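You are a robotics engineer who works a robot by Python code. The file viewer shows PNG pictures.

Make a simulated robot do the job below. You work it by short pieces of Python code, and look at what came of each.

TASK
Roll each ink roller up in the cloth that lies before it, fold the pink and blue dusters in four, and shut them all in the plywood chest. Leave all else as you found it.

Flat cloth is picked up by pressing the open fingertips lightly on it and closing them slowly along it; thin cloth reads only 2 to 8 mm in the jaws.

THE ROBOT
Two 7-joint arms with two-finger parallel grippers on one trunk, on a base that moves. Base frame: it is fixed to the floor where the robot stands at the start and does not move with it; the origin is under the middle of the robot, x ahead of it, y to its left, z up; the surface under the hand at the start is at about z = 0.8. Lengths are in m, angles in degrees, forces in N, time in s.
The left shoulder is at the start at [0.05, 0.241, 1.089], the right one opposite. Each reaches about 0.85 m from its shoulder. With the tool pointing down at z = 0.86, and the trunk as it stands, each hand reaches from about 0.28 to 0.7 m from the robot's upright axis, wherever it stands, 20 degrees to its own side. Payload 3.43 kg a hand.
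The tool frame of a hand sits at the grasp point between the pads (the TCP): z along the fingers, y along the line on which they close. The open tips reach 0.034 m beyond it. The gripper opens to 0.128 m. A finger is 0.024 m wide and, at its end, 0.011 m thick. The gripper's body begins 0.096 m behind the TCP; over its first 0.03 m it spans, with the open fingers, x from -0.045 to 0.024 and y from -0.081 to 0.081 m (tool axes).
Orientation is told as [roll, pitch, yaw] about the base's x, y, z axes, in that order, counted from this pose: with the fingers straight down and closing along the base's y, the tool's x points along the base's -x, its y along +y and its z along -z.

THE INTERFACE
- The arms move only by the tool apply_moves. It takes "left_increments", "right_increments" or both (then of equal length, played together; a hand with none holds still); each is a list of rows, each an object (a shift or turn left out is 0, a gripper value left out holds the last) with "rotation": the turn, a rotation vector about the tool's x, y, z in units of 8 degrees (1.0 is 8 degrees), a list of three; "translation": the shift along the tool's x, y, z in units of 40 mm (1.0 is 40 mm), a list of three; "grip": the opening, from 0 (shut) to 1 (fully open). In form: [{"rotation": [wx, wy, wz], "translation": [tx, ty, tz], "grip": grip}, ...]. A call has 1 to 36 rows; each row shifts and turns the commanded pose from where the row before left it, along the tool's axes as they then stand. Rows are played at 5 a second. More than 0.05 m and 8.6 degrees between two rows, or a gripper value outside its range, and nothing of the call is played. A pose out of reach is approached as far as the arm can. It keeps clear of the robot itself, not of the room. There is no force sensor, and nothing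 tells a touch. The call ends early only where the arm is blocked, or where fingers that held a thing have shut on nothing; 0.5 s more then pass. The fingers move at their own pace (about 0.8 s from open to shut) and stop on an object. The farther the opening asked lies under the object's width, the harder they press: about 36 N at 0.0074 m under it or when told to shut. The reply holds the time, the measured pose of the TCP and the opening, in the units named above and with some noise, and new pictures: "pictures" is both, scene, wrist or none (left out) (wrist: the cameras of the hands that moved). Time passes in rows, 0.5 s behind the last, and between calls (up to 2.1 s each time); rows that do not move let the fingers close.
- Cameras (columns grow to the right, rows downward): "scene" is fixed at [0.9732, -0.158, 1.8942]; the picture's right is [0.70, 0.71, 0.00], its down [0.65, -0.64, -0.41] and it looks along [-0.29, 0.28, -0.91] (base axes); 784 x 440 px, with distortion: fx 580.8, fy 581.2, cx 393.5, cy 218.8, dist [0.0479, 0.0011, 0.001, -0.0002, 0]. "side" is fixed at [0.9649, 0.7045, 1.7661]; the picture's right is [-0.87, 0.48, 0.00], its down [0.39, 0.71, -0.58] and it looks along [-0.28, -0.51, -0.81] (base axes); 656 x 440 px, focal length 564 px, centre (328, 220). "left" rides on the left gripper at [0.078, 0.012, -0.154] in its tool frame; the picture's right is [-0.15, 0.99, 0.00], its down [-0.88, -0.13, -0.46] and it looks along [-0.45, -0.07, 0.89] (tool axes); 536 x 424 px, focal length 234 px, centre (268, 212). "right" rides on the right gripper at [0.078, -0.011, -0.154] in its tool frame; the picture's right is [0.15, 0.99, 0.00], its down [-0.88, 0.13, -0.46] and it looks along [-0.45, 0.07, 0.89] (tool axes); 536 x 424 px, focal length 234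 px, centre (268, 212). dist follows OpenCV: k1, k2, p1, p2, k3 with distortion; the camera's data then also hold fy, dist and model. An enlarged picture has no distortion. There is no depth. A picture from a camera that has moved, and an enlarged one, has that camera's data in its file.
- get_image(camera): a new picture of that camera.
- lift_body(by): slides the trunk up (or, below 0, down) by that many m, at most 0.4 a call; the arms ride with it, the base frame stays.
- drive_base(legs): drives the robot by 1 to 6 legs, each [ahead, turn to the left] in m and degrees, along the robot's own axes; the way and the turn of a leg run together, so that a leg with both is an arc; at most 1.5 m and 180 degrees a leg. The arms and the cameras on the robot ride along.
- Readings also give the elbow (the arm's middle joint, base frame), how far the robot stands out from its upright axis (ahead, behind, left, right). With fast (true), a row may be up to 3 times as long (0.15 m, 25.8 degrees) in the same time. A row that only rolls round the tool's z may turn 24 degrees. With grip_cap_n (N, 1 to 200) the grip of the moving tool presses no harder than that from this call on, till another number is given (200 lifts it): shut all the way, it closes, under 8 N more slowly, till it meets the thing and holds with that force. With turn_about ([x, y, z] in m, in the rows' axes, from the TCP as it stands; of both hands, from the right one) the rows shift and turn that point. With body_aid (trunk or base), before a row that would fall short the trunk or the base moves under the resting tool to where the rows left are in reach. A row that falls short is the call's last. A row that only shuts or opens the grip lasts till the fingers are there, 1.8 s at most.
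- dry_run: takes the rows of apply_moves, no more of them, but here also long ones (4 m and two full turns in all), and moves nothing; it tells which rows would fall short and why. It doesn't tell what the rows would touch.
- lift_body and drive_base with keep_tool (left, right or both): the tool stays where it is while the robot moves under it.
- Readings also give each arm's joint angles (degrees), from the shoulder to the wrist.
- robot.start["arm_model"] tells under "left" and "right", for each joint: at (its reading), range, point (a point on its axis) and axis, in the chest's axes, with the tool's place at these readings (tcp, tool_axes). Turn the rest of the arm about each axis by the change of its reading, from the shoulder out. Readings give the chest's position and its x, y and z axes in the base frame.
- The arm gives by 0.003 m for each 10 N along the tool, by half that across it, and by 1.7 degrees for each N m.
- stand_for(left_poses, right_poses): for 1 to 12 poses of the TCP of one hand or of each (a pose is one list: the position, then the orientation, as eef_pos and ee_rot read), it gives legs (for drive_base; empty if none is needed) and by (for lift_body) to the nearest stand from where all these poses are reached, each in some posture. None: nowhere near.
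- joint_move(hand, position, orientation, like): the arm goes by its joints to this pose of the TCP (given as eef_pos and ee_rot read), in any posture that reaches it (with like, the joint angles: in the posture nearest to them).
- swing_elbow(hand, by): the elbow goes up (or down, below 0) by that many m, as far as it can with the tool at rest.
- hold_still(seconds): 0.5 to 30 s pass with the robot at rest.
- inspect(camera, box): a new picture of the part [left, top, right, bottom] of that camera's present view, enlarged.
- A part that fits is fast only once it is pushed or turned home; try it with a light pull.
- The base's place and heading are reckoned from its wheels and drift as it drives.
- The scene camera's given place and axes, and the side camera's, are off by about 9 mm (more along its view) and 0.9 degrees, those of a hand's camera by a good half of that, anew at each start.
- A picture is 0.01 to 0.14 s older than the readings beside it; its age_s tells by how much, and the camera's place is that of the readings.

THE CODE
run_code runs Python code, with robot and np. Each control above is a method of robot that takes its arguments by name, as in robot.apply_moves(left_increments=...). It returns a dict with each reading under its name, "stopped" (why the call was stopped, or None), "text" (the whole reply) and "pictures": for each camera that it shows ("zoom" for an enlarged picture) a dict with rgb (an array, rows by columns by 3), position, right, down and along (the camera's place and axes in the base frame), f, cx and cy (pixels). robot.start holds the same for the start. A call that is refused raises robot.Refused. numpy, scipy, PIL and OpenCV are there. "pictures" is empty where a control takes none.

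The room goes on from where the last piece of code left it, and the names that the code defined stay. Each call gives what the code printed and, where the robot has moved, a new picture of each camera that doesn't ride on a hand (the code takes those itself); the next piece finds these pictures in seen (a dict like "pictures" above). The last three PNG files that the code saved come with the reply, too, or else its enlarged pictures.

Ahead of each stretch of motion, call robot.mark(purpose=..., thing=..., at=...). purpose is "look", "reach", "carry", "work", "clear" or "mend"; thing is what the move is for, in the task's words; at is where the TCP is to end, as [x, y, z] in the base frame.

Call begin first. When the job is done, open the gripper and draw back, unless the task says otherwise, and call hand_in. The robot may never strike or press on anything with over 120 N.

Request:
begin()

```text
The code runs in /workdir/runs/start0.
clock: 0.0
left_eef_pos: [0.3851, 0.2139, 1.0582]
left_ee_rot: [-0.2, 0.0, 0.2]
left_width: 0.1279
left_joint angles: [134.3, 47.4, -106.1, 107.3, 123.1, -97.9, 58.1]
left_elbow: [0.214, 0.456, 1.241]
right_eef_pos: [0.4325, -0.0859, 0.9884]
right_ee_rot: [0.0, -0.1, 0.0]
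right_width: 0.1279
right_joint angles: [105.8, 26.4, -85.2, 97.0, -74.4, 99.8, -107.5]
right_elbow: [0.325, -0.361, 1.168]
trunk travel left (down, up): [-0.26, 0.141]
robot x, y, heading: [-0.0024, -0.0008, -0.2]
stands out: [0.48, 0.28, 0.52, 0.42]
chest position: [-0.0, 0.0, 1.0886]
chest axes: [[1.0, 0.0, 0.0], [0.0, 1.0, 0.0], [0.0, 0.0, 1.0]]
at 0 s; pictures: scene, side
```

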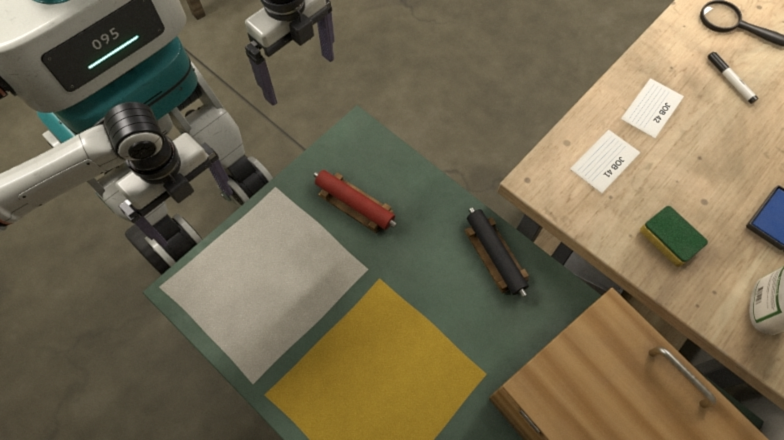

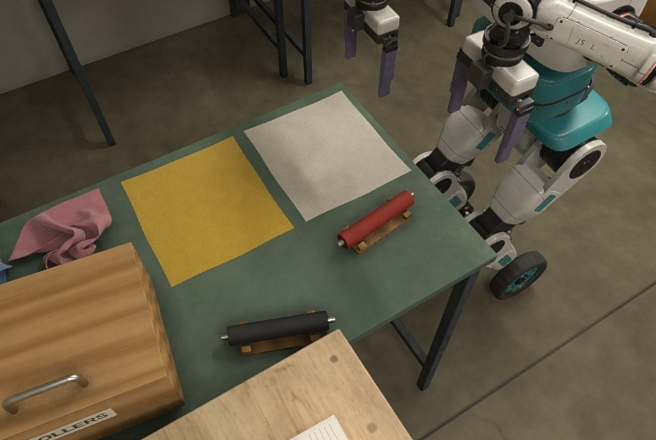

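```python
import json, pprint
from PIL import Image
s=robot.start
print(s.keys())
for k,v in s.items():
    if k not in('pictures','text'): print(k, v)
P={}
for c in ['scene','side','left','right']:
    r=robot.get_image(camera=c)
    p=r['pictures'][c]; P[c]=p
    print(c,{k:v for k,v in p.items() if k!='rgb'})
    Image.fromarray(p['rgb']).save(f'{c}0.png')
Image.fromarray(P['left']['rgb']).resize((1072,848),Image.LANCZOS).save('a.png')
Image.fromarray(P['right']['rgb']).resize((1072,848),Image.LANCZOS).save('b.png')
```

```text
dict_keys(['stopped', 'text', 'clock', 'left_eef_pos', 'left_ee_rot', 'left_width', 'left_joint angles', 'left_elbow', 'right_eef_pos', 'right_ee_rot', 'right_width', 'right_joint angles', 'right_elbow', 'trunk travel left (down, up)', 'robot x, y, heading', 'stands out', 'chest position', 'chest axes', 'pictures', 'arm_model'])
stopped None
clock 0.0
left_eef_pos [0.3851, 0.2139, 1.0582]
left_ee_rot [-0.2, 0.0, 0.2]
left_width 0.1279
left_joint angles [134.3, 47.4, -106.1, 107.3, 123.1, -97.9, 58.1]
left_elbow [0.214, 0.456, 1.241]
right_eef_pos [0.4325, -0.0859, 0.9884]
right_ee_rot [0.0, -0.1, 0.0]
right_width 0.1279
right_joint angles [105.8, 26.4, -85.2, 97.0, -74.4, 99.8, -107.5]
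right_elbow [0.325, -0.361, 1.168]
trunk travel left (down, up) [-0.26, 0.141]
robot x, y, heading [-0.0024, -0.0008, -0.2]
stands out [0.48, 0.28, 0.52, 0.42]
chest position [-0.0, 0.0, 1.0886]
chest axes [[1.0, 0.0, 0.0], [0.0, 1.0, 0.0], [0.0, 0.0, 1.0]]
arm_model {'left': {'at': [134.3, 47.42, -106.15, 107.27, 123.08, -97.95, 58.14], 'range': [[-66.0, 170.0], [-23.0, 147.0], [-147.0, 147.0], [2.0, 144.0], [-164.0, 164.0], [-115.0, 115.0], [-172.0, 172.0]], 'point': [[0.05, 0.1767, 0.0], [0.05, 0.2411, 0.0], [0.095, 0.3096, 0.044], [0.2141, 0.4564, 0.1524], [0.2779, 0.386, 0.1767], [0.385, 0.2148, 0.2056], [0.385, 0.2146, 0.1506]], 'axis': [[0.0, -1.0, 0.0], [-0.6985, 0.0, 0.7157], [-0.4842, -0.7363, -0.4726], [0.5243, 0.1882, -0.8305], [-0.525, 0.8393, -0.1413], [-0.8479, -0.5301, 0.0018], [-0.0001, 0.0036, 1.0]], 'slides': [False, False, False, False, False, False, False], 'tcp': [0.3851, 0.214, -0.0304], 'tool_axes': [[-1.0, -0.0027, -0.0001], [-0.0027, 1.0, -0.0036], [0.0001, -0.0036, -1.0]]}, 'right': {'at': [105.78, 26.41, -85.21, 97.01, -74.44, 99.76, -107.45], 'range': [[-66.0, 170.0], [-23.0, 147.0], [-147.0, 147.0], [2.0, 144.0], [-164.0, 164.0], [-115.0, 115.0], [-172.0, 172.0]], 'point': [[0.05, -0.1768, 0.0], [0.05, -0.2412, 0.0], [0.1302, -0.2825, 0.0227], [0.3253, -0.3612, 0.0795], [0.3717, -0.2776, 0.1011], [0.432, -0.0858, 0.1358], [0.4321, -0.0858, 0.0808]], 'axis': [[0.0, -1.0, 0.0], [0.272, 0.0, -0.9623], [0.8619, -0.4447, 0.2436], [-0.3068, -0.0748, 0.9488], [0.2956, 0.9401, 0.1697], [-0.9539, 0.3002, -0.0019], [0.0019, -0.0005, -1.0]], 'slides': [False, False, False, False, False, False, False], 'tcp': [0.4325, -0.0859, -0.1002], 'tool_axes': [[-1.0, 0.0003, -0.0019], [0.0003, 1.0, -0.0005], [0.0019, -0.0005, -1.0]]}}
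scene {'position': array([ 0.9732, -0.158 ,  1.8942]), 'right': array([0.7035, 0.7107, 0.    ]), 'down': array([ 0.6498, -0.6431, -0.4052]), 'along': array([-0.288 ,  0.285 , -0.9142]), 'f': 580.8, 'cx': 393.5, 'cy': 218.8, 'fy': 581.2, 'dist': array([ 0.0479,  0.0011,  0.001 , -0.0002,  0.    ]), 'model': 'radial', 'age_s': 0.024}
side {'position': array([0.9649, 0.7045, 1.7661]), 'right': array([-0.8745,  0.485 ,  0.    ]), 'down': array([ 0.394 ,  0.7105, -0.583 ]), 'along': array([-0.2827, -0.5099, -0.8125]), 'f': 564.2, 'cx': 328.0, 'cy': 220.0, 'age_s': 0.028}
left {'position': array([0.3072, 0.2257, 1.211 ]), 'right': array([ 0.1432,  0.9897, -0.0046]), 'down': array([ 0.8812, -0.1254,  0.4558]), 'along': array([ 0.4505, -0.0694, -0.89  ]), 'f': 233.7, 'cx': 268.0, 'cy': 212.0, 'age_s': 0.037}
right {'position': array([ 0.355 , -0.0969,  1.1414]), 'right': array([-0.1465,  0.9892, -0.0016]), 'down': array([0.88  , 0.1311, 0.4565]), 'along': array([ 0.4517,  0.0655, -0.8897]), 'f': 233.7, 'cx': 268.0, 'cy': 212.0, 'age_s': 0.033}
at 0 s; pictures: right0.png, a.png, b.png
```

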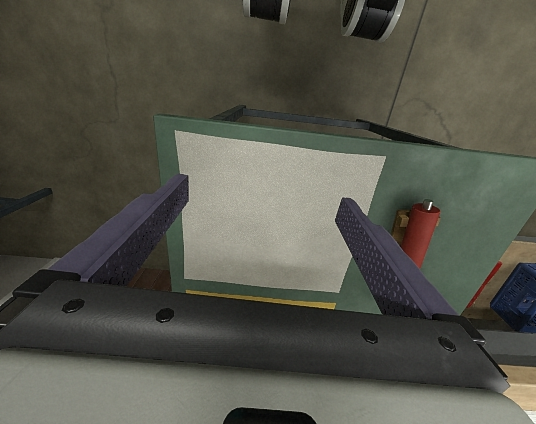

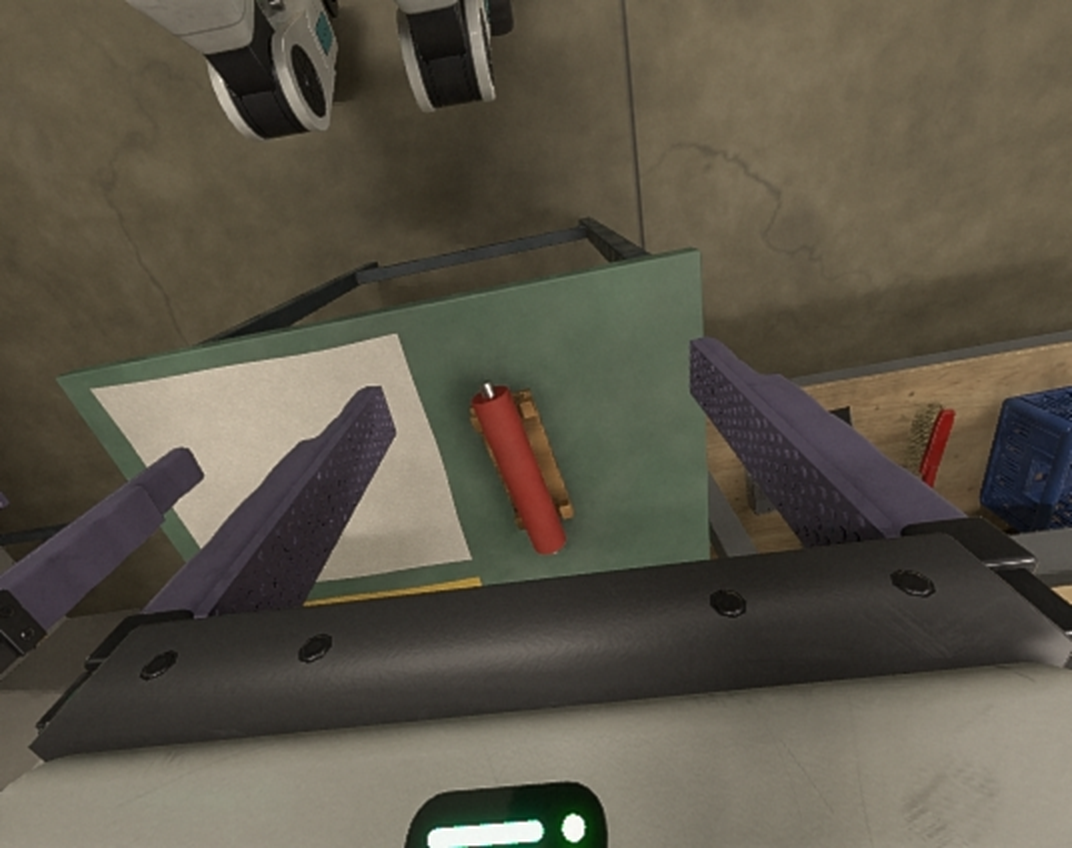

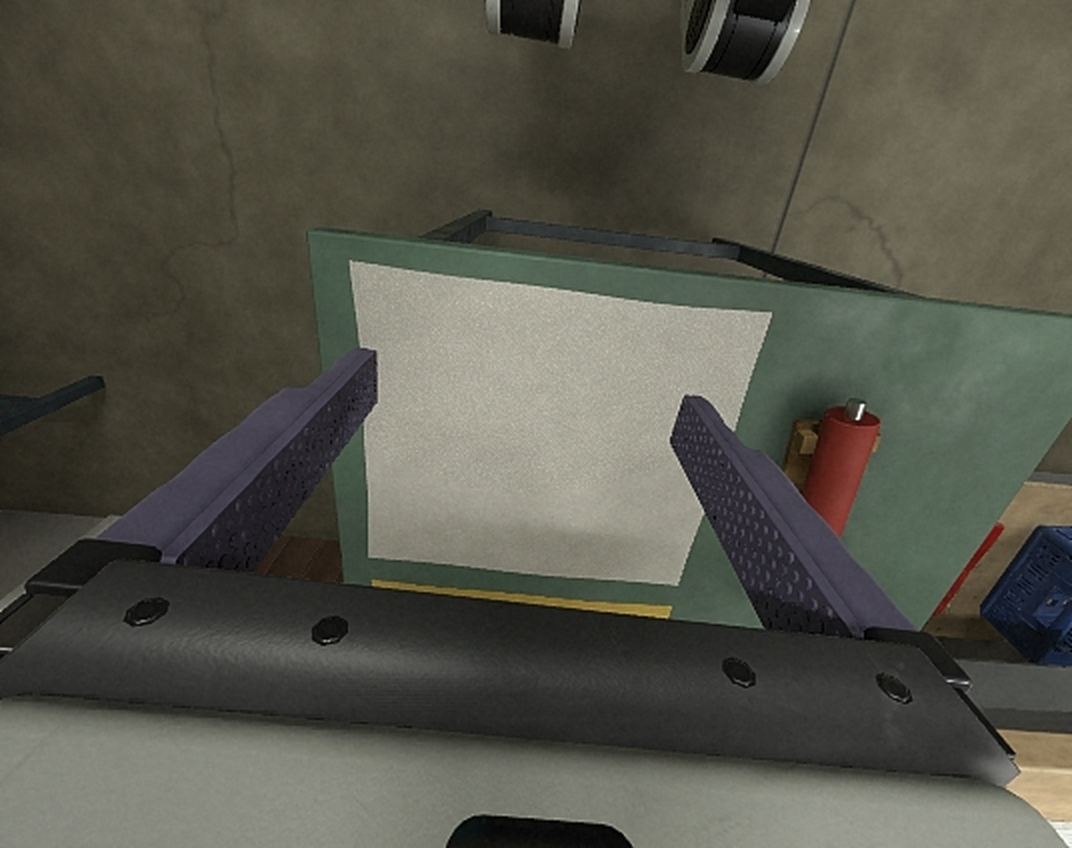

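```python
import cv2
from scipy.spatial.transform import Rotation as Rot
def ray(p,u,v):
    fx=p['f']; fy=p.get('fy',fx)
    if 'dist' in p and p['dist'] is not None:
        K=np.array([[fx,0,p['cx']],[0,fy,p['cy']],[0,0,1]])
        x,y=cv2.undistortPoints(np.array([[[u,v]]],float),K,np.array(p['dist'],float))[0,0]
    else:
        x=(u-p['cx'])/fx; y=(v-p['cy'])/fy
    d=x*np.array(p['right'])+y*np.array(p['down'])+np.array(p['along'])
    return np.array(p['position'],float),d/np.linalg.norm(d)
def onz(p,u,v,z=0.8):
    o,d=ray(p,u,v); return o+d*(z-o[2])/d[2]
def tri(*obs):
    A=np.zeros((3,3));b=np.zeros(3);L=[]
    for p,u,v in obs:
        o,d=ray(p,u,v);M=np.eye(3)-np.outer(d,d);A+=M;b+=M@o;L.append((o,M))
    X=np.linalg.solve(A,b)
    return X,[float(np.linalg.norm(M@(X-o))) for o,M in L]
def proj(p,X):
    X=np.atleast_2d(np.array(X,float))-np.array(p['position'])
    z=X@np.array(p['along']);x=X@np.array(p['right'])/z;y=X@np.array(p['down'])/z
    if 'dist' in p and p['dist'] is not None:
        k1,k2,p1,p2,k3=p['dist'];r2=x*x+y*y;k=1+k1*r2+k2*r2**2+k3*r2**3
        x,y=x*k+2*p1*x*y+p2*(r2+2*x*x),y*k+p1*(r2+2*y*y)+2*p2*x*y
    return np.stack([x*p['f']+p['cx'],y*p.get('fy',p['f'])+p['cy']],-1)
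def zoom(cam,box,name=None):
    r=robot.inspect(camera=cam,box=box);p=r['pictures']['zoom']
    if name: Image.fromarray(p['rgb']).save(name)
    return p
Z={}
Z['a']=zoom('side',[0,160,240,440],'a.png')
Z['b']=zoom('scene',[440,200,784,440],'b.png')
Z['c']=zoom('side',[200,160,460,380],'c.png')
for k,p in Z.items(): print(k,p['rgb'].shape,{k:v for k,v in p.items() if k!='rgb'})
```

```text
a (440, 656, 3) {'position': array([0.9649, 0.7045, 1.7661]), 'right': array([-0.8745,  0.485 ,  0.    ]), 'down': array([ 0.394 ,  0.7105, -0.583 ]), 'along': array([-0.2827, -0.5099, -0.8125]), 'f': 886.6, 'cx': 515.4, 'cy': 94.3, 'age_s': 0.028}
b (443, 784, 3) {'position': array([ 0.9732, -0.158 ,  1.8942]), 'right': array([0.7035, 0.7107, 0.    ]), 'down': array([ 0.6498, -0.6431, -0.4052]), 'along': array([-0.288 ,  0.285 , -0.9142]), 'f': 1082.0, 'cx': 59.7, 'cy': 34.9, 'age_s': 0.024}
c (440, 656, 3) {'position': array([0.9649, 0.7045, 1.7661]), 'right': array([-0.8745,  0.485 ,  0.    ]), 'down': array([ 0.394 ,  0.7105, -0.583 ]), 'along': array([-0.2827, -0.5099, -0.8125]), 'f': 1128.4, 'cx': 324.0, 'cy': 120.0, 'age_s': 0.028}
at 0 s; pictures: a.png, b.png, c.png
```

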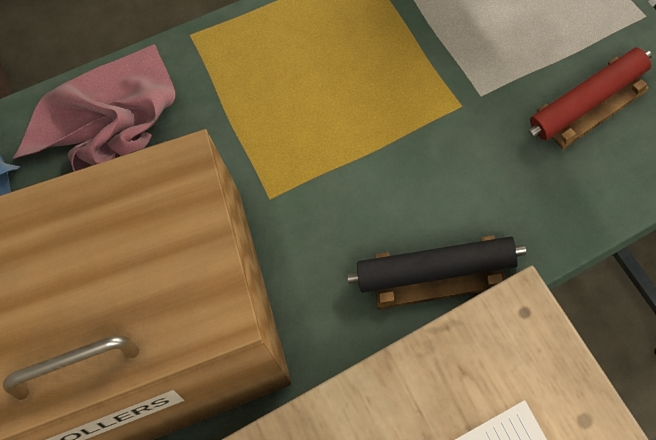

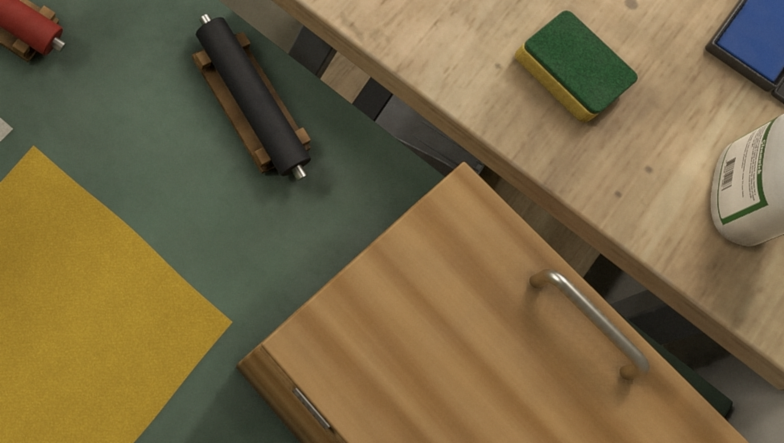

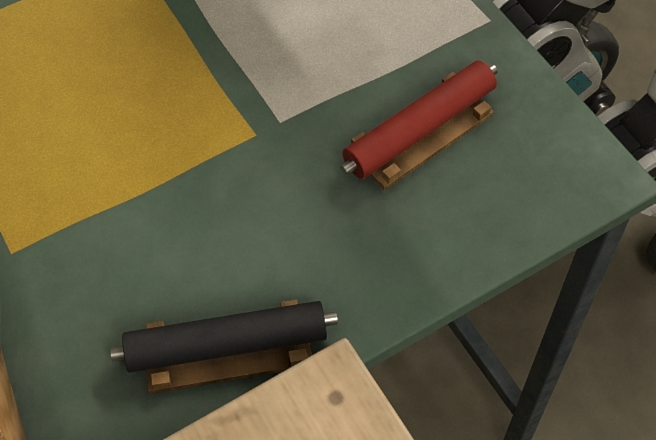

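```python
np.set_printoptions(precision=4,suppress=True,linewidth=160)
sc,sd,Lc,Rc=P['scene'],P['side'],P['left'],P['right']
pts={
'table -y corner':[(sc,144,292),(sd,341,83),(Lc,29,189),(Rc,154.5,114.5)],
'table +y corner':[(sc,359,106),(sd,495,257),(Lc,349,124.5)],
'grey A':[(sc,159,287),(sd,342,90),(Lc,45.5,194.5),(Rc,174.5,130.5)],
'grey B':[(sc,276,187),(sd,411,171),(Lc,199,167),(Rc,386,156)],
'grey C':[(sc,368,269),(sd,306,221),(Lc,236,279.5),(Rc,340,292.5)],
'grey D':[(sc,253,383),(sd,244,130),(Rc,184.5,278.5)],
'yel A':[(sc,265,396),(sd,233,137),(Rc,186,290)],
'yel B':[(sc,379,279),(sd,294,227),(Lc,240,288.5),(Rc,335.5,303)],
'yel C':[(sc,486,373),(sd,171,286)],
'chest near-hinge top':[(Z['b'],261,345),(Z['a'],206,130)],
'chest far top':[(Z['b'],463,162),(Z['a'],262,340)],
'wood table corner':[(sc,499,184),(sd,339,329)],
'blk pin1':[(Z['b'],205,18),(Z['c'],337,319)],
'blk pin2':[(Z['b'],301,176),(Z['c'],112,354)],
'red pin1':[(sc,315,174),(Z['c'],496,69),(Lc,244,193),(Rc,428,203)],
'red pin2':[(Z['b'],62,46),(Z['c'],346,169)],
'handle1':[(Z['b'],536,283),(Z['a'],131,353)],
'handle2':[(Z['b'],627,373),(Z['a'],21,392)],
}
for k,o in pts.items():
    X,e=tri(*o);print(k,X,np.round(e,4), [onz(*q)[:2].round(3).tolist() for q in o])
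for k,(u,v) in {'yelD':(121,182),'pink1':(99,188),'pink2':(9,260),'pink3':(112,220),'pink4':(47,268),'blue':(8,267),'tableedge':(0,223)}.items(): print(k,onz(sd,u,v))
```

```text
table -y corner [ 0.4006 -0.2564  0.799 ] [0.0122 0.0088 0.0068 0.0106] [[0.399, -0.268], [0.391, -0.262], [0.403, -0.247], [0.404, -0.245]]
table +y corner [0.3726 0.3392 0.7916] [0.0116 0.0018 0.0126] [[0.377, 0.323], [0.379, 0.341], [0.373, 0.35]]
grey A [ 0.4151 -0.2281  0.804 ] [0.014  0.0094 0.0077 0.0113] [[0.411, -0.242], [0.402, -0.238], [0.418, -0.222], [0.421, -0.219]]
grey B [0.4063 0.0743 0.8053] [0.0166 0.0029 0.0106 0.0083] [[0.402, 0.059], [0.4, 0.07], [0.408, 0.084], [0.412, 0.085]]
grey C [0.6735 0.0849 0.8072] [0.0156 0.0019 0.0118 0.0068] [[0.67, 0.071], [0.671, 0.078], [0.679, 0.095], [0.686, 0.097]]
grey D [ 0.6826 -0.2171  0.8112] [0.0105 0.0034 0.011 ] [[0.681, -0.228], [0.676, -0.229], [0.694, -0.21]]
yel A [ 0.714  -0.2152  0.8072] [0.0117 0.0044 0.0107] [[0.714, -0.227], [0.708, -0.221], [0.724, -0.207]]
yel B [0.7031 0.0863 0.8062] [0.0157 0.0028 0.0136 0.0057] [[0.7, 0.072], [0.7, 0.079], [0.708, 0.099], [0.715, 0.096]]
yel C [0.9701 0.0868 0.7977] [0.0023 0.0023] [[0.968, 0.086], [0.972, 0.088]]
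chest near-hinge top [1.0016 0.0586 0.9361] [0.0013 0.0013] [[1.004, 0.089], [1.009, -0.047]]
chest far top [1.0271 0.3173 0.9309] [0.0033 0.0033] [[1.031, 0.382], [1.041, 0.257]]
wood table corner [0.7486 0.3568 0.8808] [0.0022 0.0022] [[0.728, 0.398], [0.731, 0.325]]
blk pin1 [0.7307 0.3084 0.8096] [0.0008 0.0008] [[0.728, 0.313], [0.729, 0.304]]
blk pin2 [0.9245 0.2428 0.8164] [0.003 0.003] [[0.921, 0.249], [0.927, 0.235]]
red pin1 [0.4549 0.1472 0.8337] [0.0184 0.0049 0.0129 0.0079] [[0.437, 0.138], [0.432, 0.129], [0.469, 0.154], [0.474, 0.18]]
red pin2 [0.644  0.1711 0.8144] [0.0002 0.0002] [[0.64, 0.176], [0.639, 0.163]]
handle1 [1.1396 0.2712 0.9356] [0.0039 0.0039] [[1.159, 0.331], [1.173, 0.2]]
handle2 [1.2372 0.2612 0.9404] [0.0037 0.0037] [[1.272, 0.322], [1.288, 0.185]]
yelD [ 0.9794 -0.2147  0.8   ]
pink1 [ 1.0267 -0.2215  0.8   ]
pink2 [ 1.2361 -0.1257  0.8   ]
pink3 [ 1.0268 -0.1226  0.8   ]
pink4 [ 1.1737 -0.0699  0.8   ]
blue [ 1.241  -0.1098  0.8   ]
tableedge [ 1.2347 -0.229   0.8   ]
at 0 s; pictures: none, as the robot has not moved
```

```python
for k,(u,v) in {'leg1':(110,145),'leg2':(283,77),'leg3':(307,83),'leg4':(450,25),'leg5':(233,15),'wall1':(0,92),'wall2':(230,17),'tableleg':(422,388),'wheelL':(518,297)}.items(): print(k,onz(sd,u,v,0))
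for k,(u,v) in {'leg':(50,190),'wall':(0,256),'wall2':(55,258)}.items(): print('R',k,onz(Rc,u,v,0))
Z['d']=zoom('side',[0,0,330,220],'a.png')
Z['e']=zoom('side',[0,175,150,285],'b.png')
Z['f']=zoom('side',[380,100,656,320],'c.png')
```

```text
leg1 [ 0.9717 -1.198   0.    ]
leg2 [ 0.1338 -1.2314  0.    ]
leg3 [ 0.0546 -1.1394  0.    ]
leg4 [-0.7924 -1.176   0.    ]
leg5 [ 0.1457 -1.7939  0.    ]
wall1 [ 1.3188 -1.7699 -0.    ]
wall2 [ 0.1663 -1.7855  0.    ]
tableleg [0.4078 0.3149 0.    ]
wheelL [-0.0714  0.2103  0.    ]
R leg [ 0.9746 -1.1628  0.    ]
R wall [ 1.4729 -1.5832  0.    ]
R wall2 [ 1.4393 -1.2553  0.    ]
at 0 s; pictures: a.png, b.png, c.png
```

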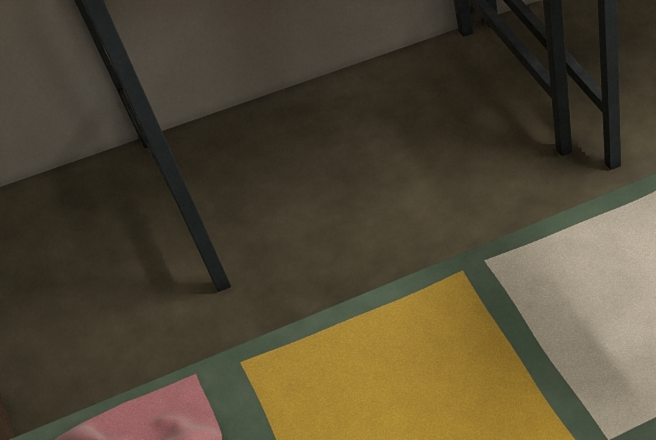

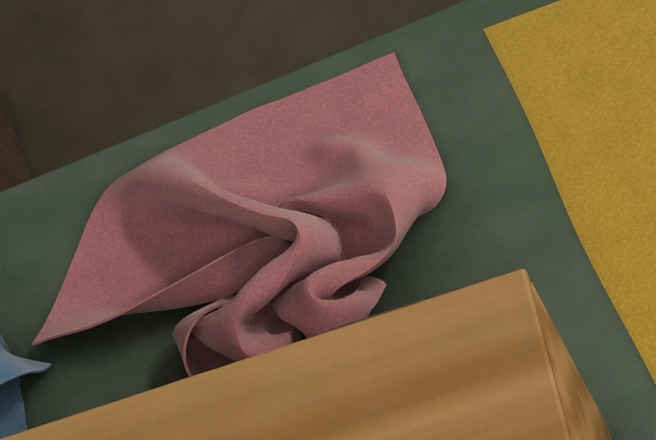

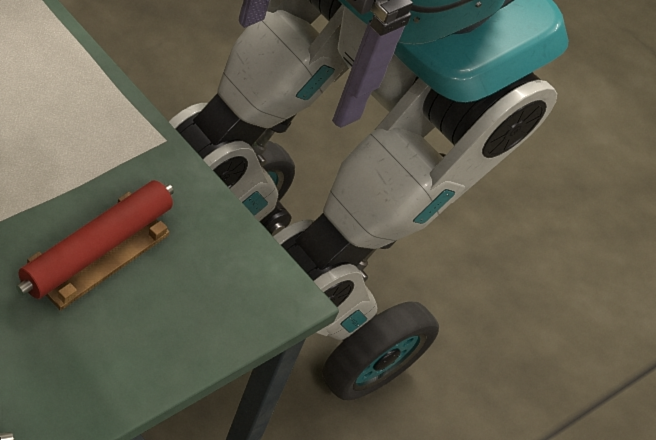

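```python
Z['g']=zoom('scene',[470,360,610,440],'a.png')
Z['h']=zoom('side',[0,290,224,440],'b.png')
Z['i']=zoom('scene',[0,0,390,290],'c.png')
for z in (0,0.3,0.5,0.8):
    print(z,onz(sd,2,200,z),onz(sd,6,218,z),onz(Rc,145,270,z),onz(Rc,168,271,z),onz(Rc,130,285,z))
```

```text
0 [ 1.4302 -1.114   0.    ] [ 1.4334 -1.0154  0.    ] [ 1.4547 -0.7188  0.    ] [ 1.4415 -0.5758  0.    ] [ 1.5988 -0.8276  0.    ]
0.3 [ 1.3512 -0.8051  0.3   ] [ 1.3538 -0.7232  0.3   ] [ 1.1656 -0.5554  0.3   ] [ 1.1559 -0.45    0.3   ] [ 1.2719 -0.6355  0.3   ]
0.5 [ 1.2985 -0.5992  0.5   ] [ 1.3008 -0.5285  0.5   ] [ 0.9729 -0.4464  0.5   ] [ 0.9656 -0.366   0.5   ] [ 1.0539 -0.5075  0.5   ]
0.8 [ 1.2194 -0.2903  0.8   ] [ 1.2212 -0.2363  0.8   ] [ 0.6839 -0.2829  0.8   ] [ 0.68   -0.2402  0.8   ] [ 0.727  -0.3155  0.8   ]
at 0 s; pictures: a.png, b.png, c.png
```

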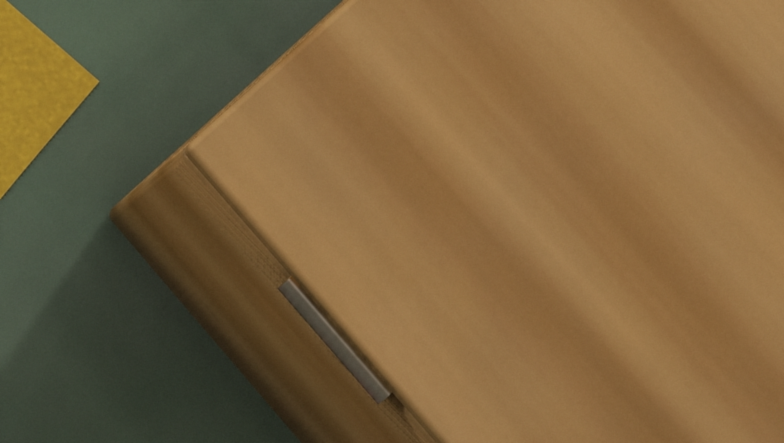

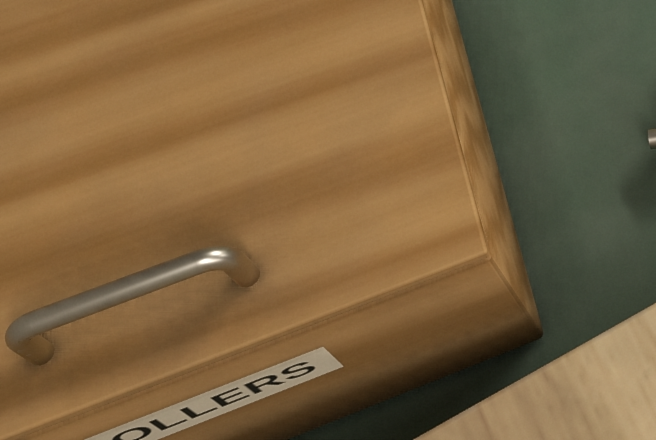

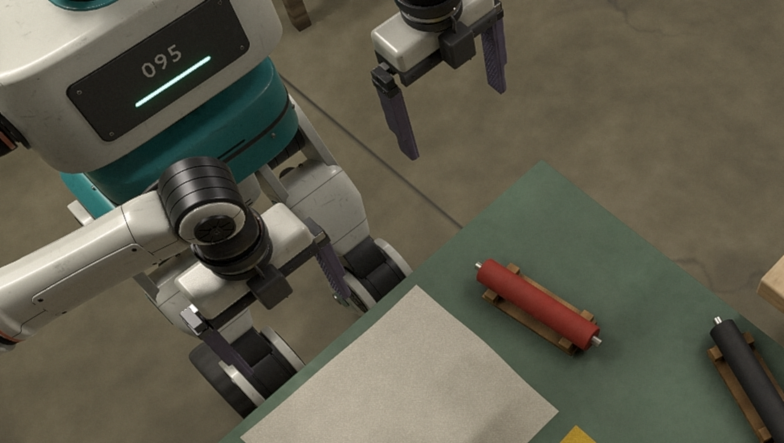

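```python
Z['j']=zoom('right',[0,170,200,320],'a.png')
Z['k']=zoom('side',[0,130,140,240],'b.png')
Z['l']=zoom('right',[400,200,536,424],'c.png')
for n in 'abc':
    im=np.array(Image.open(n+'.png')).astype(float)/255
    Image.fromarray((im**0.6*255).astype(np.uint8)).save(n+'.png')
```

```text
at 0 s; pictures: a.png, b.png, c.png
```

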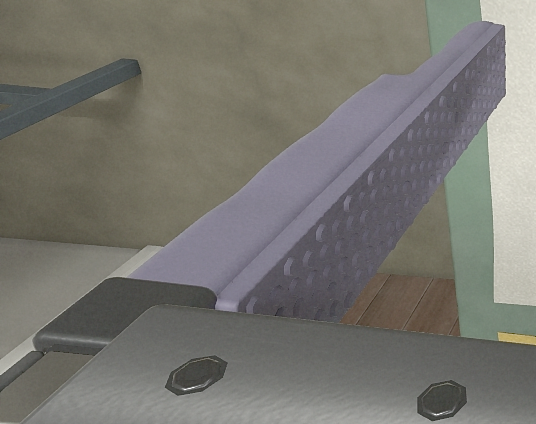

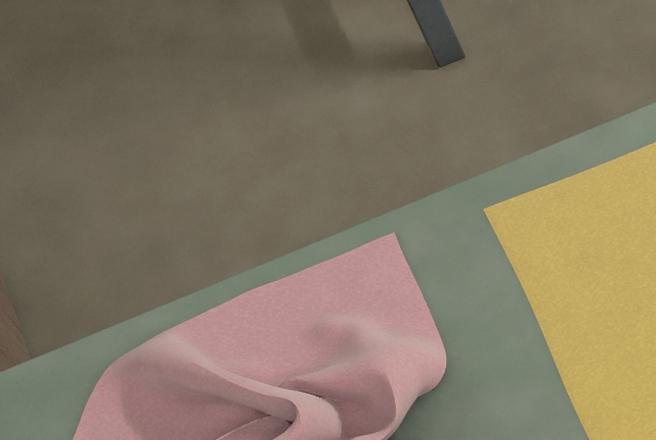

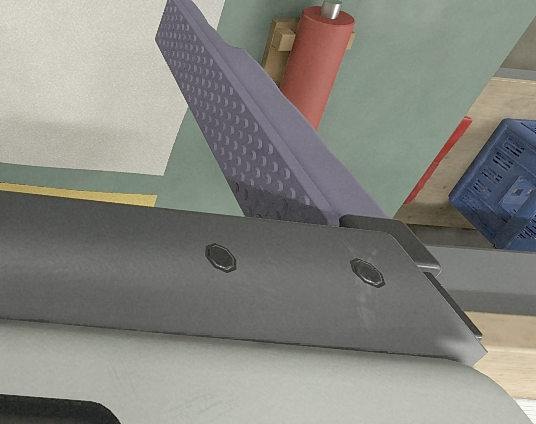

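```python
from PIL import ImageDraw
SZ={'scene':(784,440),'side':(656,440),'left':(536,424),'right':(536,424)}
def zpx(cam,u,v,k=6):
    W,H=SZ[cam];w,h=W/k,H/k
    l=int(round(min(max(u-w/2,0),W-w)));t=int(round(min(max(v-h/2,0),H-h)))
    p=zoom(cam,[l,t,min(W,int(l+round(w))),min(H,int(t+round(h)))]);p['cam']=cam
    return p
def sheet(items,name,cols=4,S=240,sc_=1.0):
    # items: (pic,u,v,label) crop SxS around (u,v), with ticks
    rows=(len(items)+cols-1)//cols;T=int(S*sc_)
    im=Image.new('RGB',(cols*T,rows*T))
    for i,(p,u,v,lab) in enumerate(items):
        c=Image.fromarray(p['rgb']).crop((int(round(u))-S//2,int(round(v))-S//2,int(round(u))+S//2,int(round(v))+S//2)).resize((T,T),Image.LANCZOS)
        d=ImageDraw.Draw(c);m=T//2
        d.line([m-8,m,m-3,m],fill='cyan');d.line([m+3,m,m+8,m],fill='cyan');d.line([m,m-8,m,m-3],fill='cyan');d.line([m,m+3,m,m+8],fill='cyan')
        d.text((2,2),lab,fill='white');d.rectangle([0,0,T-1,T-1],outline='black')
        im.paste(c,((i%cols)*T,(i//cols)*T))
    im.save(name)
def conv(p,u,v,q):
    o,d=ray(p,u,v);return proj(q,o+d)[0]
camname={id(sc):'scene',id(sd):'side',id(Lc):'left',id(Rc):'right'}
for k in 'ac': camname[id(Z[k])]='side'
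camname[id(Z['b'])]='scene'
OB=[]
pts['yel D']=[(sd,121,182)]
for k in ['table -y corner','table +y corner','grey A','grey B','grey C','grey D','yel A','yel B','yel C','chest near-hinge top','chest far top','wood table corner']:
    for p,u,v in pts[k]:
        c=camname[id(p)];uv=conv(p,u,v,P[c]);q=zpx(c,*uv);w=conv(P[c],*uv,q)
        OB.append([k,c,q,float(round(w[0])),float(round(w[1]))])
print(len(OB))
sheet([(o[2],o[3],o[4],f'{i} {o[0]} {o[1]}') for i,o in enumerate(OB)][:20],'a.png',5,100,2)
sheet([(o[2],o[3],o[4],f'{i} {o[0]} {o[1]}') for i,o in enumerate(OB)][20:],'b.png',5,100,2)
```

```text
37
at 0 s; pictures: a.png, b.png
```

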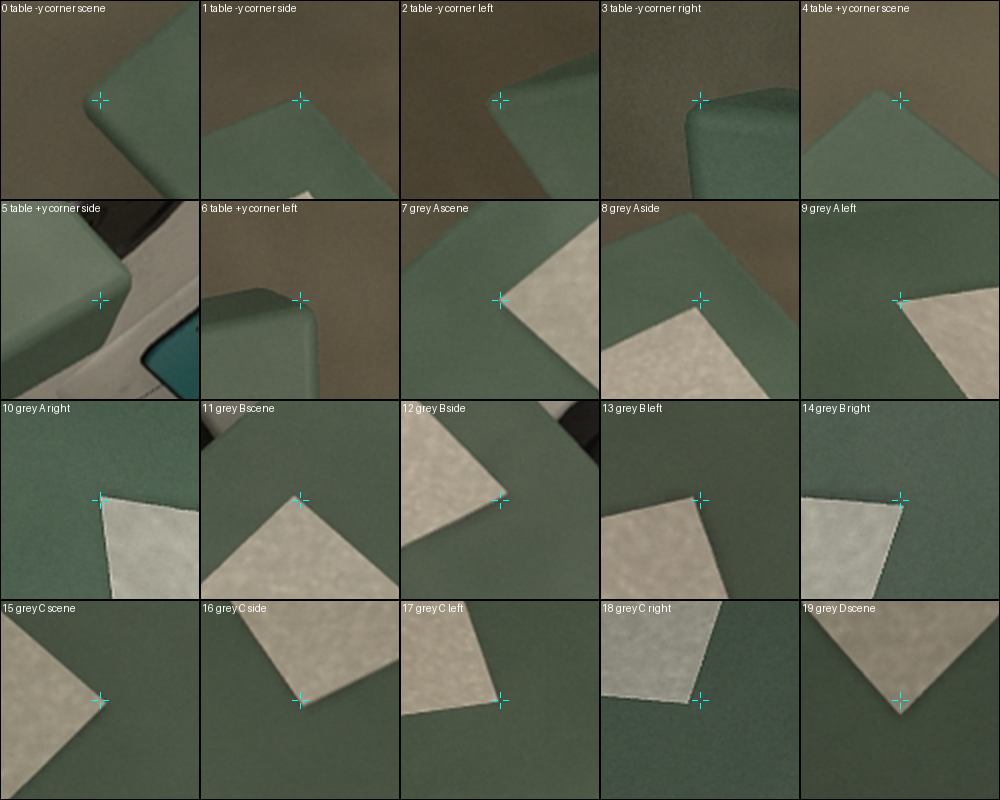

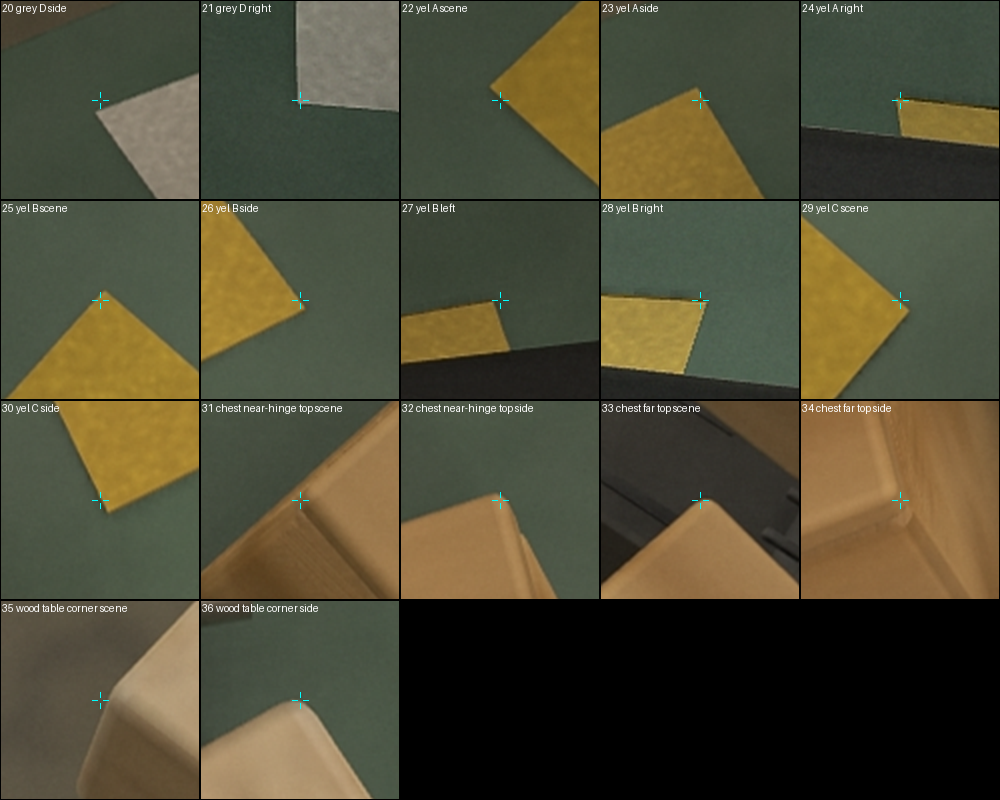

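```python
off=[(-8,.5),(.5,-3.5),(-7.5,.5),(-8,5),(-10.5,-6),(17,-12.5),(9,6),(-.5,0),(-2,3),(-1,1),(0,-2),(-3,-2.5),(4,-3.5),(-3.5,-1.5),(1.5,3),(3.5,1.5),(1.5,2.5),(-.5,.5),(-6,1.5),(0,7),(-2,6),(-1,1.5),(-5.5,-6.5),(-1.5,-6.5),(-1.5,-.5),(2.5,-5),(2.5,4.5),(-3.5,.5),(3,1),(4.5,5.5),(4,6),(1.5,1.5),(1,-3),(3,-1),(-3.5,0),(6.5,-4),(0,1)]
for o,d in zip(OB,off): o[3]+=d[0];o[4]+=d[1]
R0=np.diag([-1.,1,-1])
def rpy2R(rpy): return Rot.from_euler('xyz',rpy,degrees=True).as_matrix()@R0
def R2rpy(R): return Rot.from_matrix(R@R0).as_euler('xyz',degrees=True)
st=robot.get_image(camera='scene'); print({k:v for k,v in st.items() if k not in('pictures','text')})
def pose(h,r): return np.array(r[h+'_eef_pos']),rpy2R(r[h+'_ee_rot'])
FT=[];tiles=[]
for cam in ['scene','side','left','right']:
  for h in ['left','right']:
    if cam in('left','right') and cam!=h: continue
    p0,R=pose(h,s)
    for sg in (-1,1):
        X=p0+R@np.array([0,sg*0.0695,0.034]);uv=proj(P[cam],X)[0]
        q=zpx(cam,*uv);w=proj(q,X)[0]
        im=Image.fromarray(q['rgb']).crop((int(w[0])-100,int(w[1])-100,int(w[0])+100,int(w[1])+100)).resize((300,300),Image.LANCZOS);d=ImageDraw.Draw(im)
        C=[p0+R@np.array([a,sg*b,0.034]) for a,b in[(-.012,.064),(.012,.064),(.012,.075),(-.012,.075)]]
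        c=(proj(q,C)-[int(w[0])-100,int(w[1])-100])*1.5
        for j in range(4): d.ellipse([c[j,0]-1.5,c[j,1]-1.5,c[j,0]+1.5,c[j,1]+1.5],fill='cyan');d.text(tuple(c[j]+3),str(j),fill='yellow')
        d.text((2,2),f'{len(FT)} {cam} {h} {sg}',fill='white');tiles.append(im);FT.append((cam,h,sg,q,C,(int(w[0])-100,int(w[1])-100)))
im=Image.new('RGB',(1200,900))
for i,t in enumerate(tiles): im.paste(t,((i%4)*300,(i//4)*300))
Image.fromarray(((np.array(im)/255.)**0.65*255).astype(np.uint8)).save('a.png')
```

```text
{'stopped': None, 'taken': ''}
at 0 s; pictures: a.png
```

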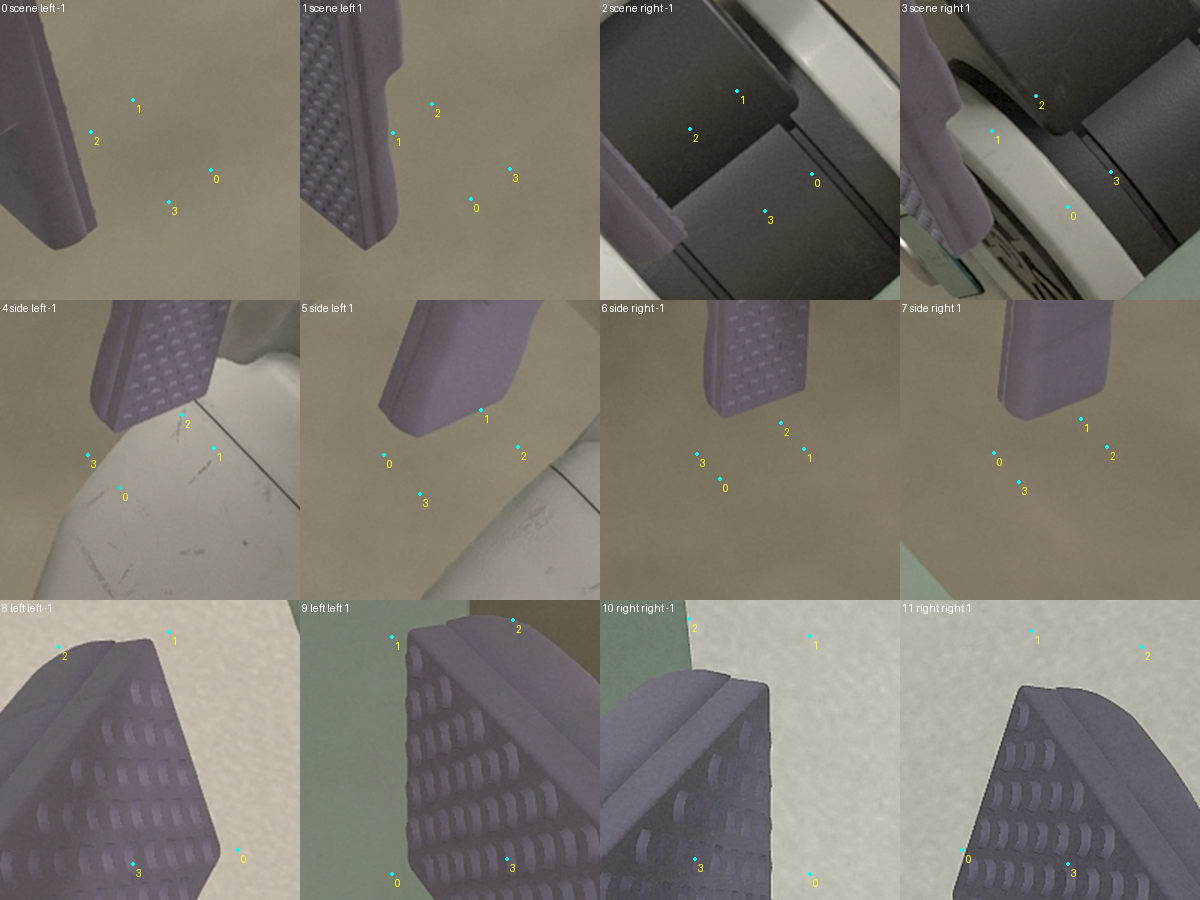

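```python
from scipy.optimize import least_squares
fp=[(0,0,98,227),(1,0,66,251),(2,0,88,236),(3,0,57,258),(4,0,117,133),(4,1,206,96),(5,0,78,107),(6,0,123,119),(6,1,205,90),(7,0,97,100),(8,1,152,38),(8,0,221,255),(9,1,107,31),(9,0,107,265),(10,1,169,84),(11,1,119,85),(11,0,52,298)]
KN=[(FT[i][0],FT[i][3],FT[i][5][0]+a/1.5,FT[i][5][1]+b/1.5,np.array(FT[i][4][j])) for i,j,a,b in fp]
CAL={c:np.zeros(6) for c in SZ}
def corr(p,cam,x=None):
    x=CAL[cam] if x is None else x
    A=np.stack([p['right'],p['down'],p['along']],1).astype(float)
    U,_,Vt=np.linalg.svd(A);A=U@Vt
    B=A@Rot.from_rotvec(x[3:]).as_matrix()
    q=dict(p);q['position']=np.array(p['position'])+A@x[:3];q['right'],q['down'],q['along']=B.T;q['cam']=cam
    return q
names=list(dict.fromkeys(o[0] for o in OB));cams=list(SZ)
X0=np.array([tri(*[(o[2],o[3],o[4]) for o in OB if o[0]==n])[0] for n in names])
def res(x):
    r=[];C={c:x[6*i:6*i+6] for i,c in enumerate(cams)};z0=x[24];X=x[25:].reshape(-1,3)
    for c in cams:
        k=1 if c in('scene','side') else .55
        r+=list(C[c][:3]/(0.007*k))+list(C[c][3:]/np.radians(0.7*k))
    for n,c,q,u,v in OB:
        sg=1.5 if n[:3] in('gre','yel') else 6
        r+=list((proj(corr(q,c,C[c]),X[names.index(n)])[0]-[u,v])/sg)
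    for c,q,u,v,Xk in KN: r+=list((proj(corr(q,c,C[c]),Xk)[0]-[u,v])/4)
    for i,n in enumerate(names):
        if n[:3] in('gre','yel'): r.append((X[i,2]-z0-0.0015)/0.0005)
        if n[:3]=='tab': r.append((X[i,2]-z0+0.001)/0.002)
    return np.array(r)
sol=least_squares(res,np.r_[np.zeros(24),0.8,X0.ravel()],loss='soft_l1',x_scale=0.01)
for i,c in enumerate(cams): CAL[c]=sol.x[6*i:6*i+6];print(c,CAL[c][:3],np.degrees(CAL[c][3:]))
cov=np.linalg.inv(sol.jac.T@sol.jac)
print('z0',sol.x[24],cov[24,24]**.5,'rms',np.sqrt(np.mean(sol.fun**2)))
W0=dict(zip(names,sol.x[25:].reshape(-1,3)))
for n,v in W0.items(): print(n,v)
print(np.round(sol.fun,1))
```

```text
scene [ 0.0038 -0.0013  0.0026] [0.4967 0.9133 0.2101]
side [ 0.0033 -0.0009 -0.0021] [-0.695  -0.1011 -0.2632]
left [-0.0001 -0.001   0.0045] [-0.212   0.0494  0.3653]
right [ 0.0018 -0.0052  0.0027] [-0.0678  0.1356 -0.1725]
z0 0.7991770103494089 0.0009750553328474162 rms 0.3807178128438917
table -y corner [ 0.4024 -0.2439  0.7985]
table +y corner [0.3778 0.3518 0.7986]
grey A [ 0.417  -0.2156  0.8007]
grey B [0.4078 0.0849 0.8007]
grey C [0.6778 0.0949 0.8006]
grey D [ 0.687  -0.2055  0.8007]
yel A [ 0.7158 -0.2032  0.8006]
yel B [0.7066 0.0972 0.8006]
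yel C [0.9767 0.1072 0.8007]
chest near-hinge top [1.0067 0.0765 0.9409]
chest far top [1.0331 0.334  0.9411]
wood table corner [0.7589 0.3756 0.8978]
[ 0.5 -0.2  0.4  0.7  1.3  0.3  0.5 -0.1 -0.3 -1.  -0.1 -0.4 -0.  -0.3  1.2 -0.6  0.1  0.9  0.5 -1.3  0.7 -0.2  0.4 -0.4 -0.3  0.2  0.   0.1  0.1 -0.   0.1
 -0.   0.  -0.1 -0.2  0.3 -0.2 -0.2 -0.1 -0.1 -0.1  0.   0.  -0.3 -0.   0.1  0.1  0.2 -0.1  0.2 -0.2  0.   0.2 -0.2 -0.2 -0.1 -0.1  0.1 -0.   0.1  0.1 -0.
  0.1 -0.   0.1  0.  -0.1  0.   0.2 -0.1  0.1  0.1 -0.3  0.  -0.1  0.2  0.  -0.1  0.1  0.2  0.2 -0.1  0.   0.   0.  -0.  -0.1 -0.1 -0.2  0.1  0.2  0.2  0.2
 -0.1  0.1  0.1  0.1 -0.1  0.5 -0.9 -0.4 -0.1  0.5 -0.1 -0.4  0.8  0.1  0.3  1.1 -0.2 -0.1 -0.3 -0.2  0.1  0.4 -0.2 -0.5 -0.7  0.  -0.4  0.7  0.4 -0.3 -0.6
 -0.1  0.8  1.3 -0.2 -0.3 -0.4 -0.8  0.5  0.2  0.2  0.1  0.1 -0.1 -0.  -0.1 -0.1  0. ]
at 0 s; pictures: none, as the robot has not moved
```

```python
def cz(cam,X,k=6,name=None):
    # calibrated zoom round world point X (fixed cameras)
    uv=proj(corr(P[cam],cam),X)[0];q=corr(zpx(cam,*uv,k=k),cam)
    if name: Image.fromarray(q['rgb']).save(name)
    return q
def stack(pics,name,cols=2,gamma=0.8):
    ims=[p['rgb'] if isinstance(p,dict) else np.array(p) for p in pics]
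    w=max(i.shape[1] for i in ims);h=max(i.shape[0] for i in ims);rows=(len(ims)+cols-1)//cols
    o=np.zeros((rows*h,cols*w,3),np.uint8)
    for n,i in enumerate(ims): o[(n//cols)*h:(n//cols)*h+i.shape[0],(n%cols)*w:(n%cols)*w+i.shape[1]]=i
    Image.fromarray(((o/255.)**gamma*255).astype(np.uint8)).save(name);return w,h
r1=cz('scene',[0.55,0.175,0.83],5);r2=cz('side',[0.55,0.175,0.83],5)
b1=cz('scene',[0.83,0.29,0.83],4);b2=cz('side',[0.83,0.29,0.83],4.5)
print(stack([r1,r2,b1,b2],'a.png'))
```

```text
(784, 443)
at 0 s; pictures: a.png
```

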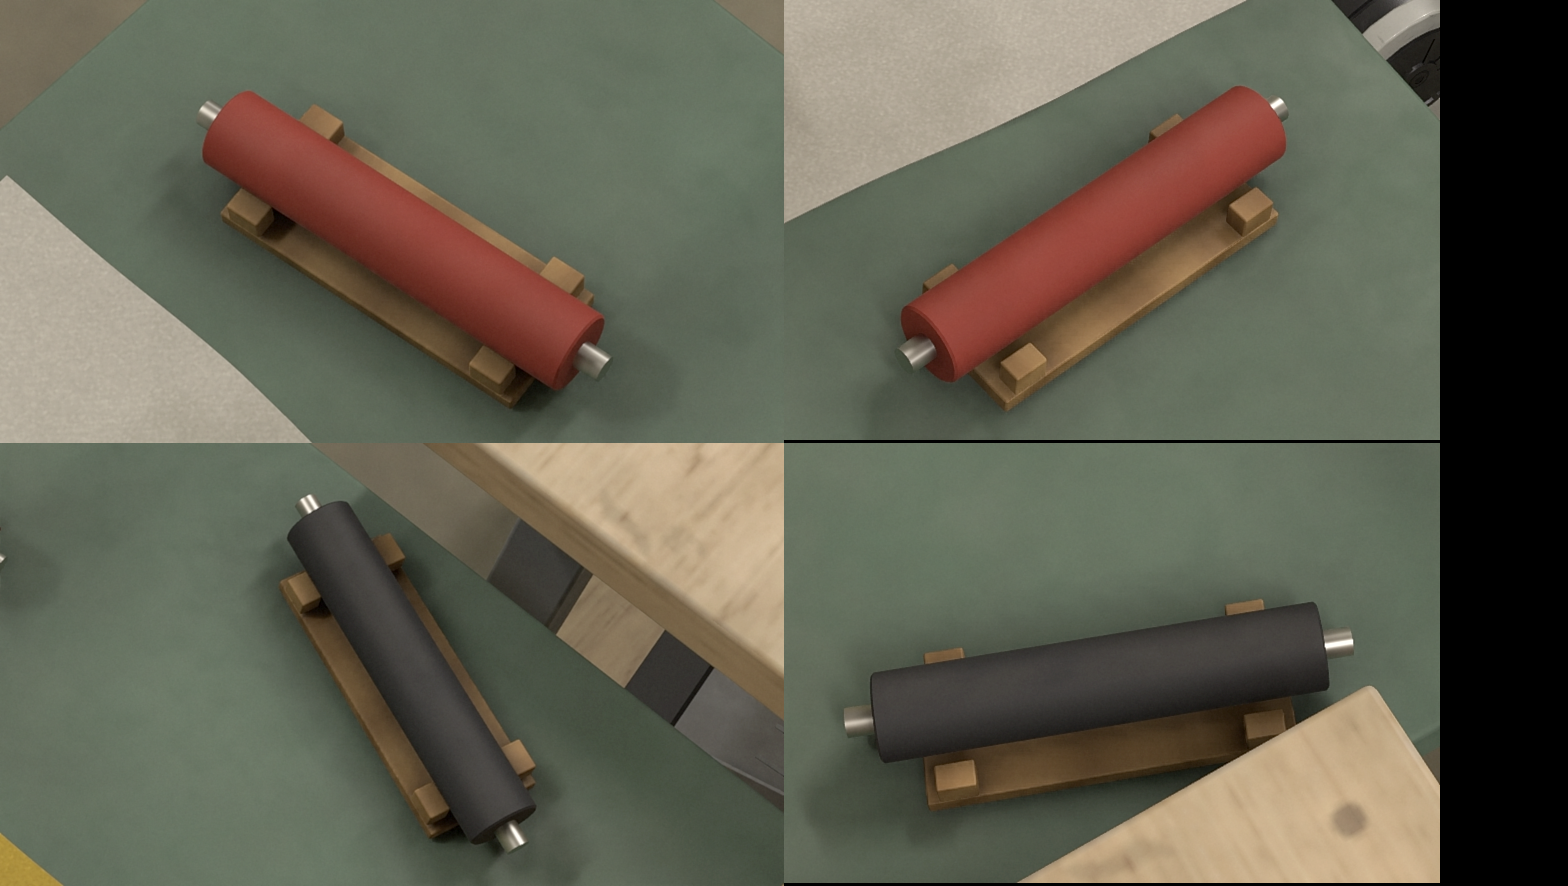

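```python
ra,e1=tri((r1,204,110),(r2,1282-784,105));rb,e2=tri((r1,603,366),(r2,907-784,358))
ba,e3=tri((b1,305,499-443),(b2,1353-784,641-443));bb,e4=tri((b1,517,845-443),(b2,845-784,722-443))
print(ra,rb,e1,e2,np.linalg.norm(ra-rb),(ra+rb)/2,np.degrees(np.arctan2(*(rb-ra)[1::-1])))
print(ba,bb,e3,e4,np.linalg.norm(ba-bb),(ba+bb)/2,np.degrees(np.arctan2(*(bb-ba)[1::-1])))
def dline(p,u,v,a,b):
    o,d=ray(p,u,v);n=np.cross(d,b-a);n/=np.linalg.norm(n);return float((o-a)@n)
print([dline(r1,*w,ra,rb) for w in[(252,92),(207,160),(603,316),(556,389)]])
print([dline(b2,w[0]-784,w[1]-443,ba,bb) for w in[(1312,602),(1326,689),(874,673),(887,762)]])
print(tri((r1,240,103),(r2,1255-784,93))[0], tri((r1,562,272),(r2,1023-784,358)), tri((r1,322,118),(r2,1250-784,202)))
q1=cz('scene',[0.1,0,0.75],2.2);q2=cz('side',[0.1,0,0.65],1.6)
print(stack([q1,q2],'a.png'))
```

```text
[0.455  0.1573 0.8263] [0.6552 0.1918 0.827 ] [0.00047880695289992446, 0.00047880695290005717] [9.709867079010311e-05, 9.709867079000796e-05] 0.2031653079088561 [0.5551 0.1746 0.8266] 9.775108539807555
[0.7391 0.3274 0.8258] [0.932  0.2619 0.8274] [0.00012174396977237554, 0.00012174396977256357] [0.0008780994879598757, 0.0008780994879597606] 0.2037196090695435 [0.8356 0.2947 0.8266] -18.748969638059506
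[-0.016923176386389238, 0.016983910436989734, -0.016872467293881005, 0.018005584785939995]
[0.017876725915779358, -0.01717111246162578, 0.016890045632107782, -0.018208739088588236]
[0.4756 0.1622 0.8526] (array([0.6128, 0.2113, 0.8223]), [0.0002824852969046319, 0.00028248529690451314]) (array([0.4916, 0.1907, 0.8223]), [0.0003839728169256222, 0.00038397281692562475])
(784, 443)
at 0 s; pictures: a.png
```

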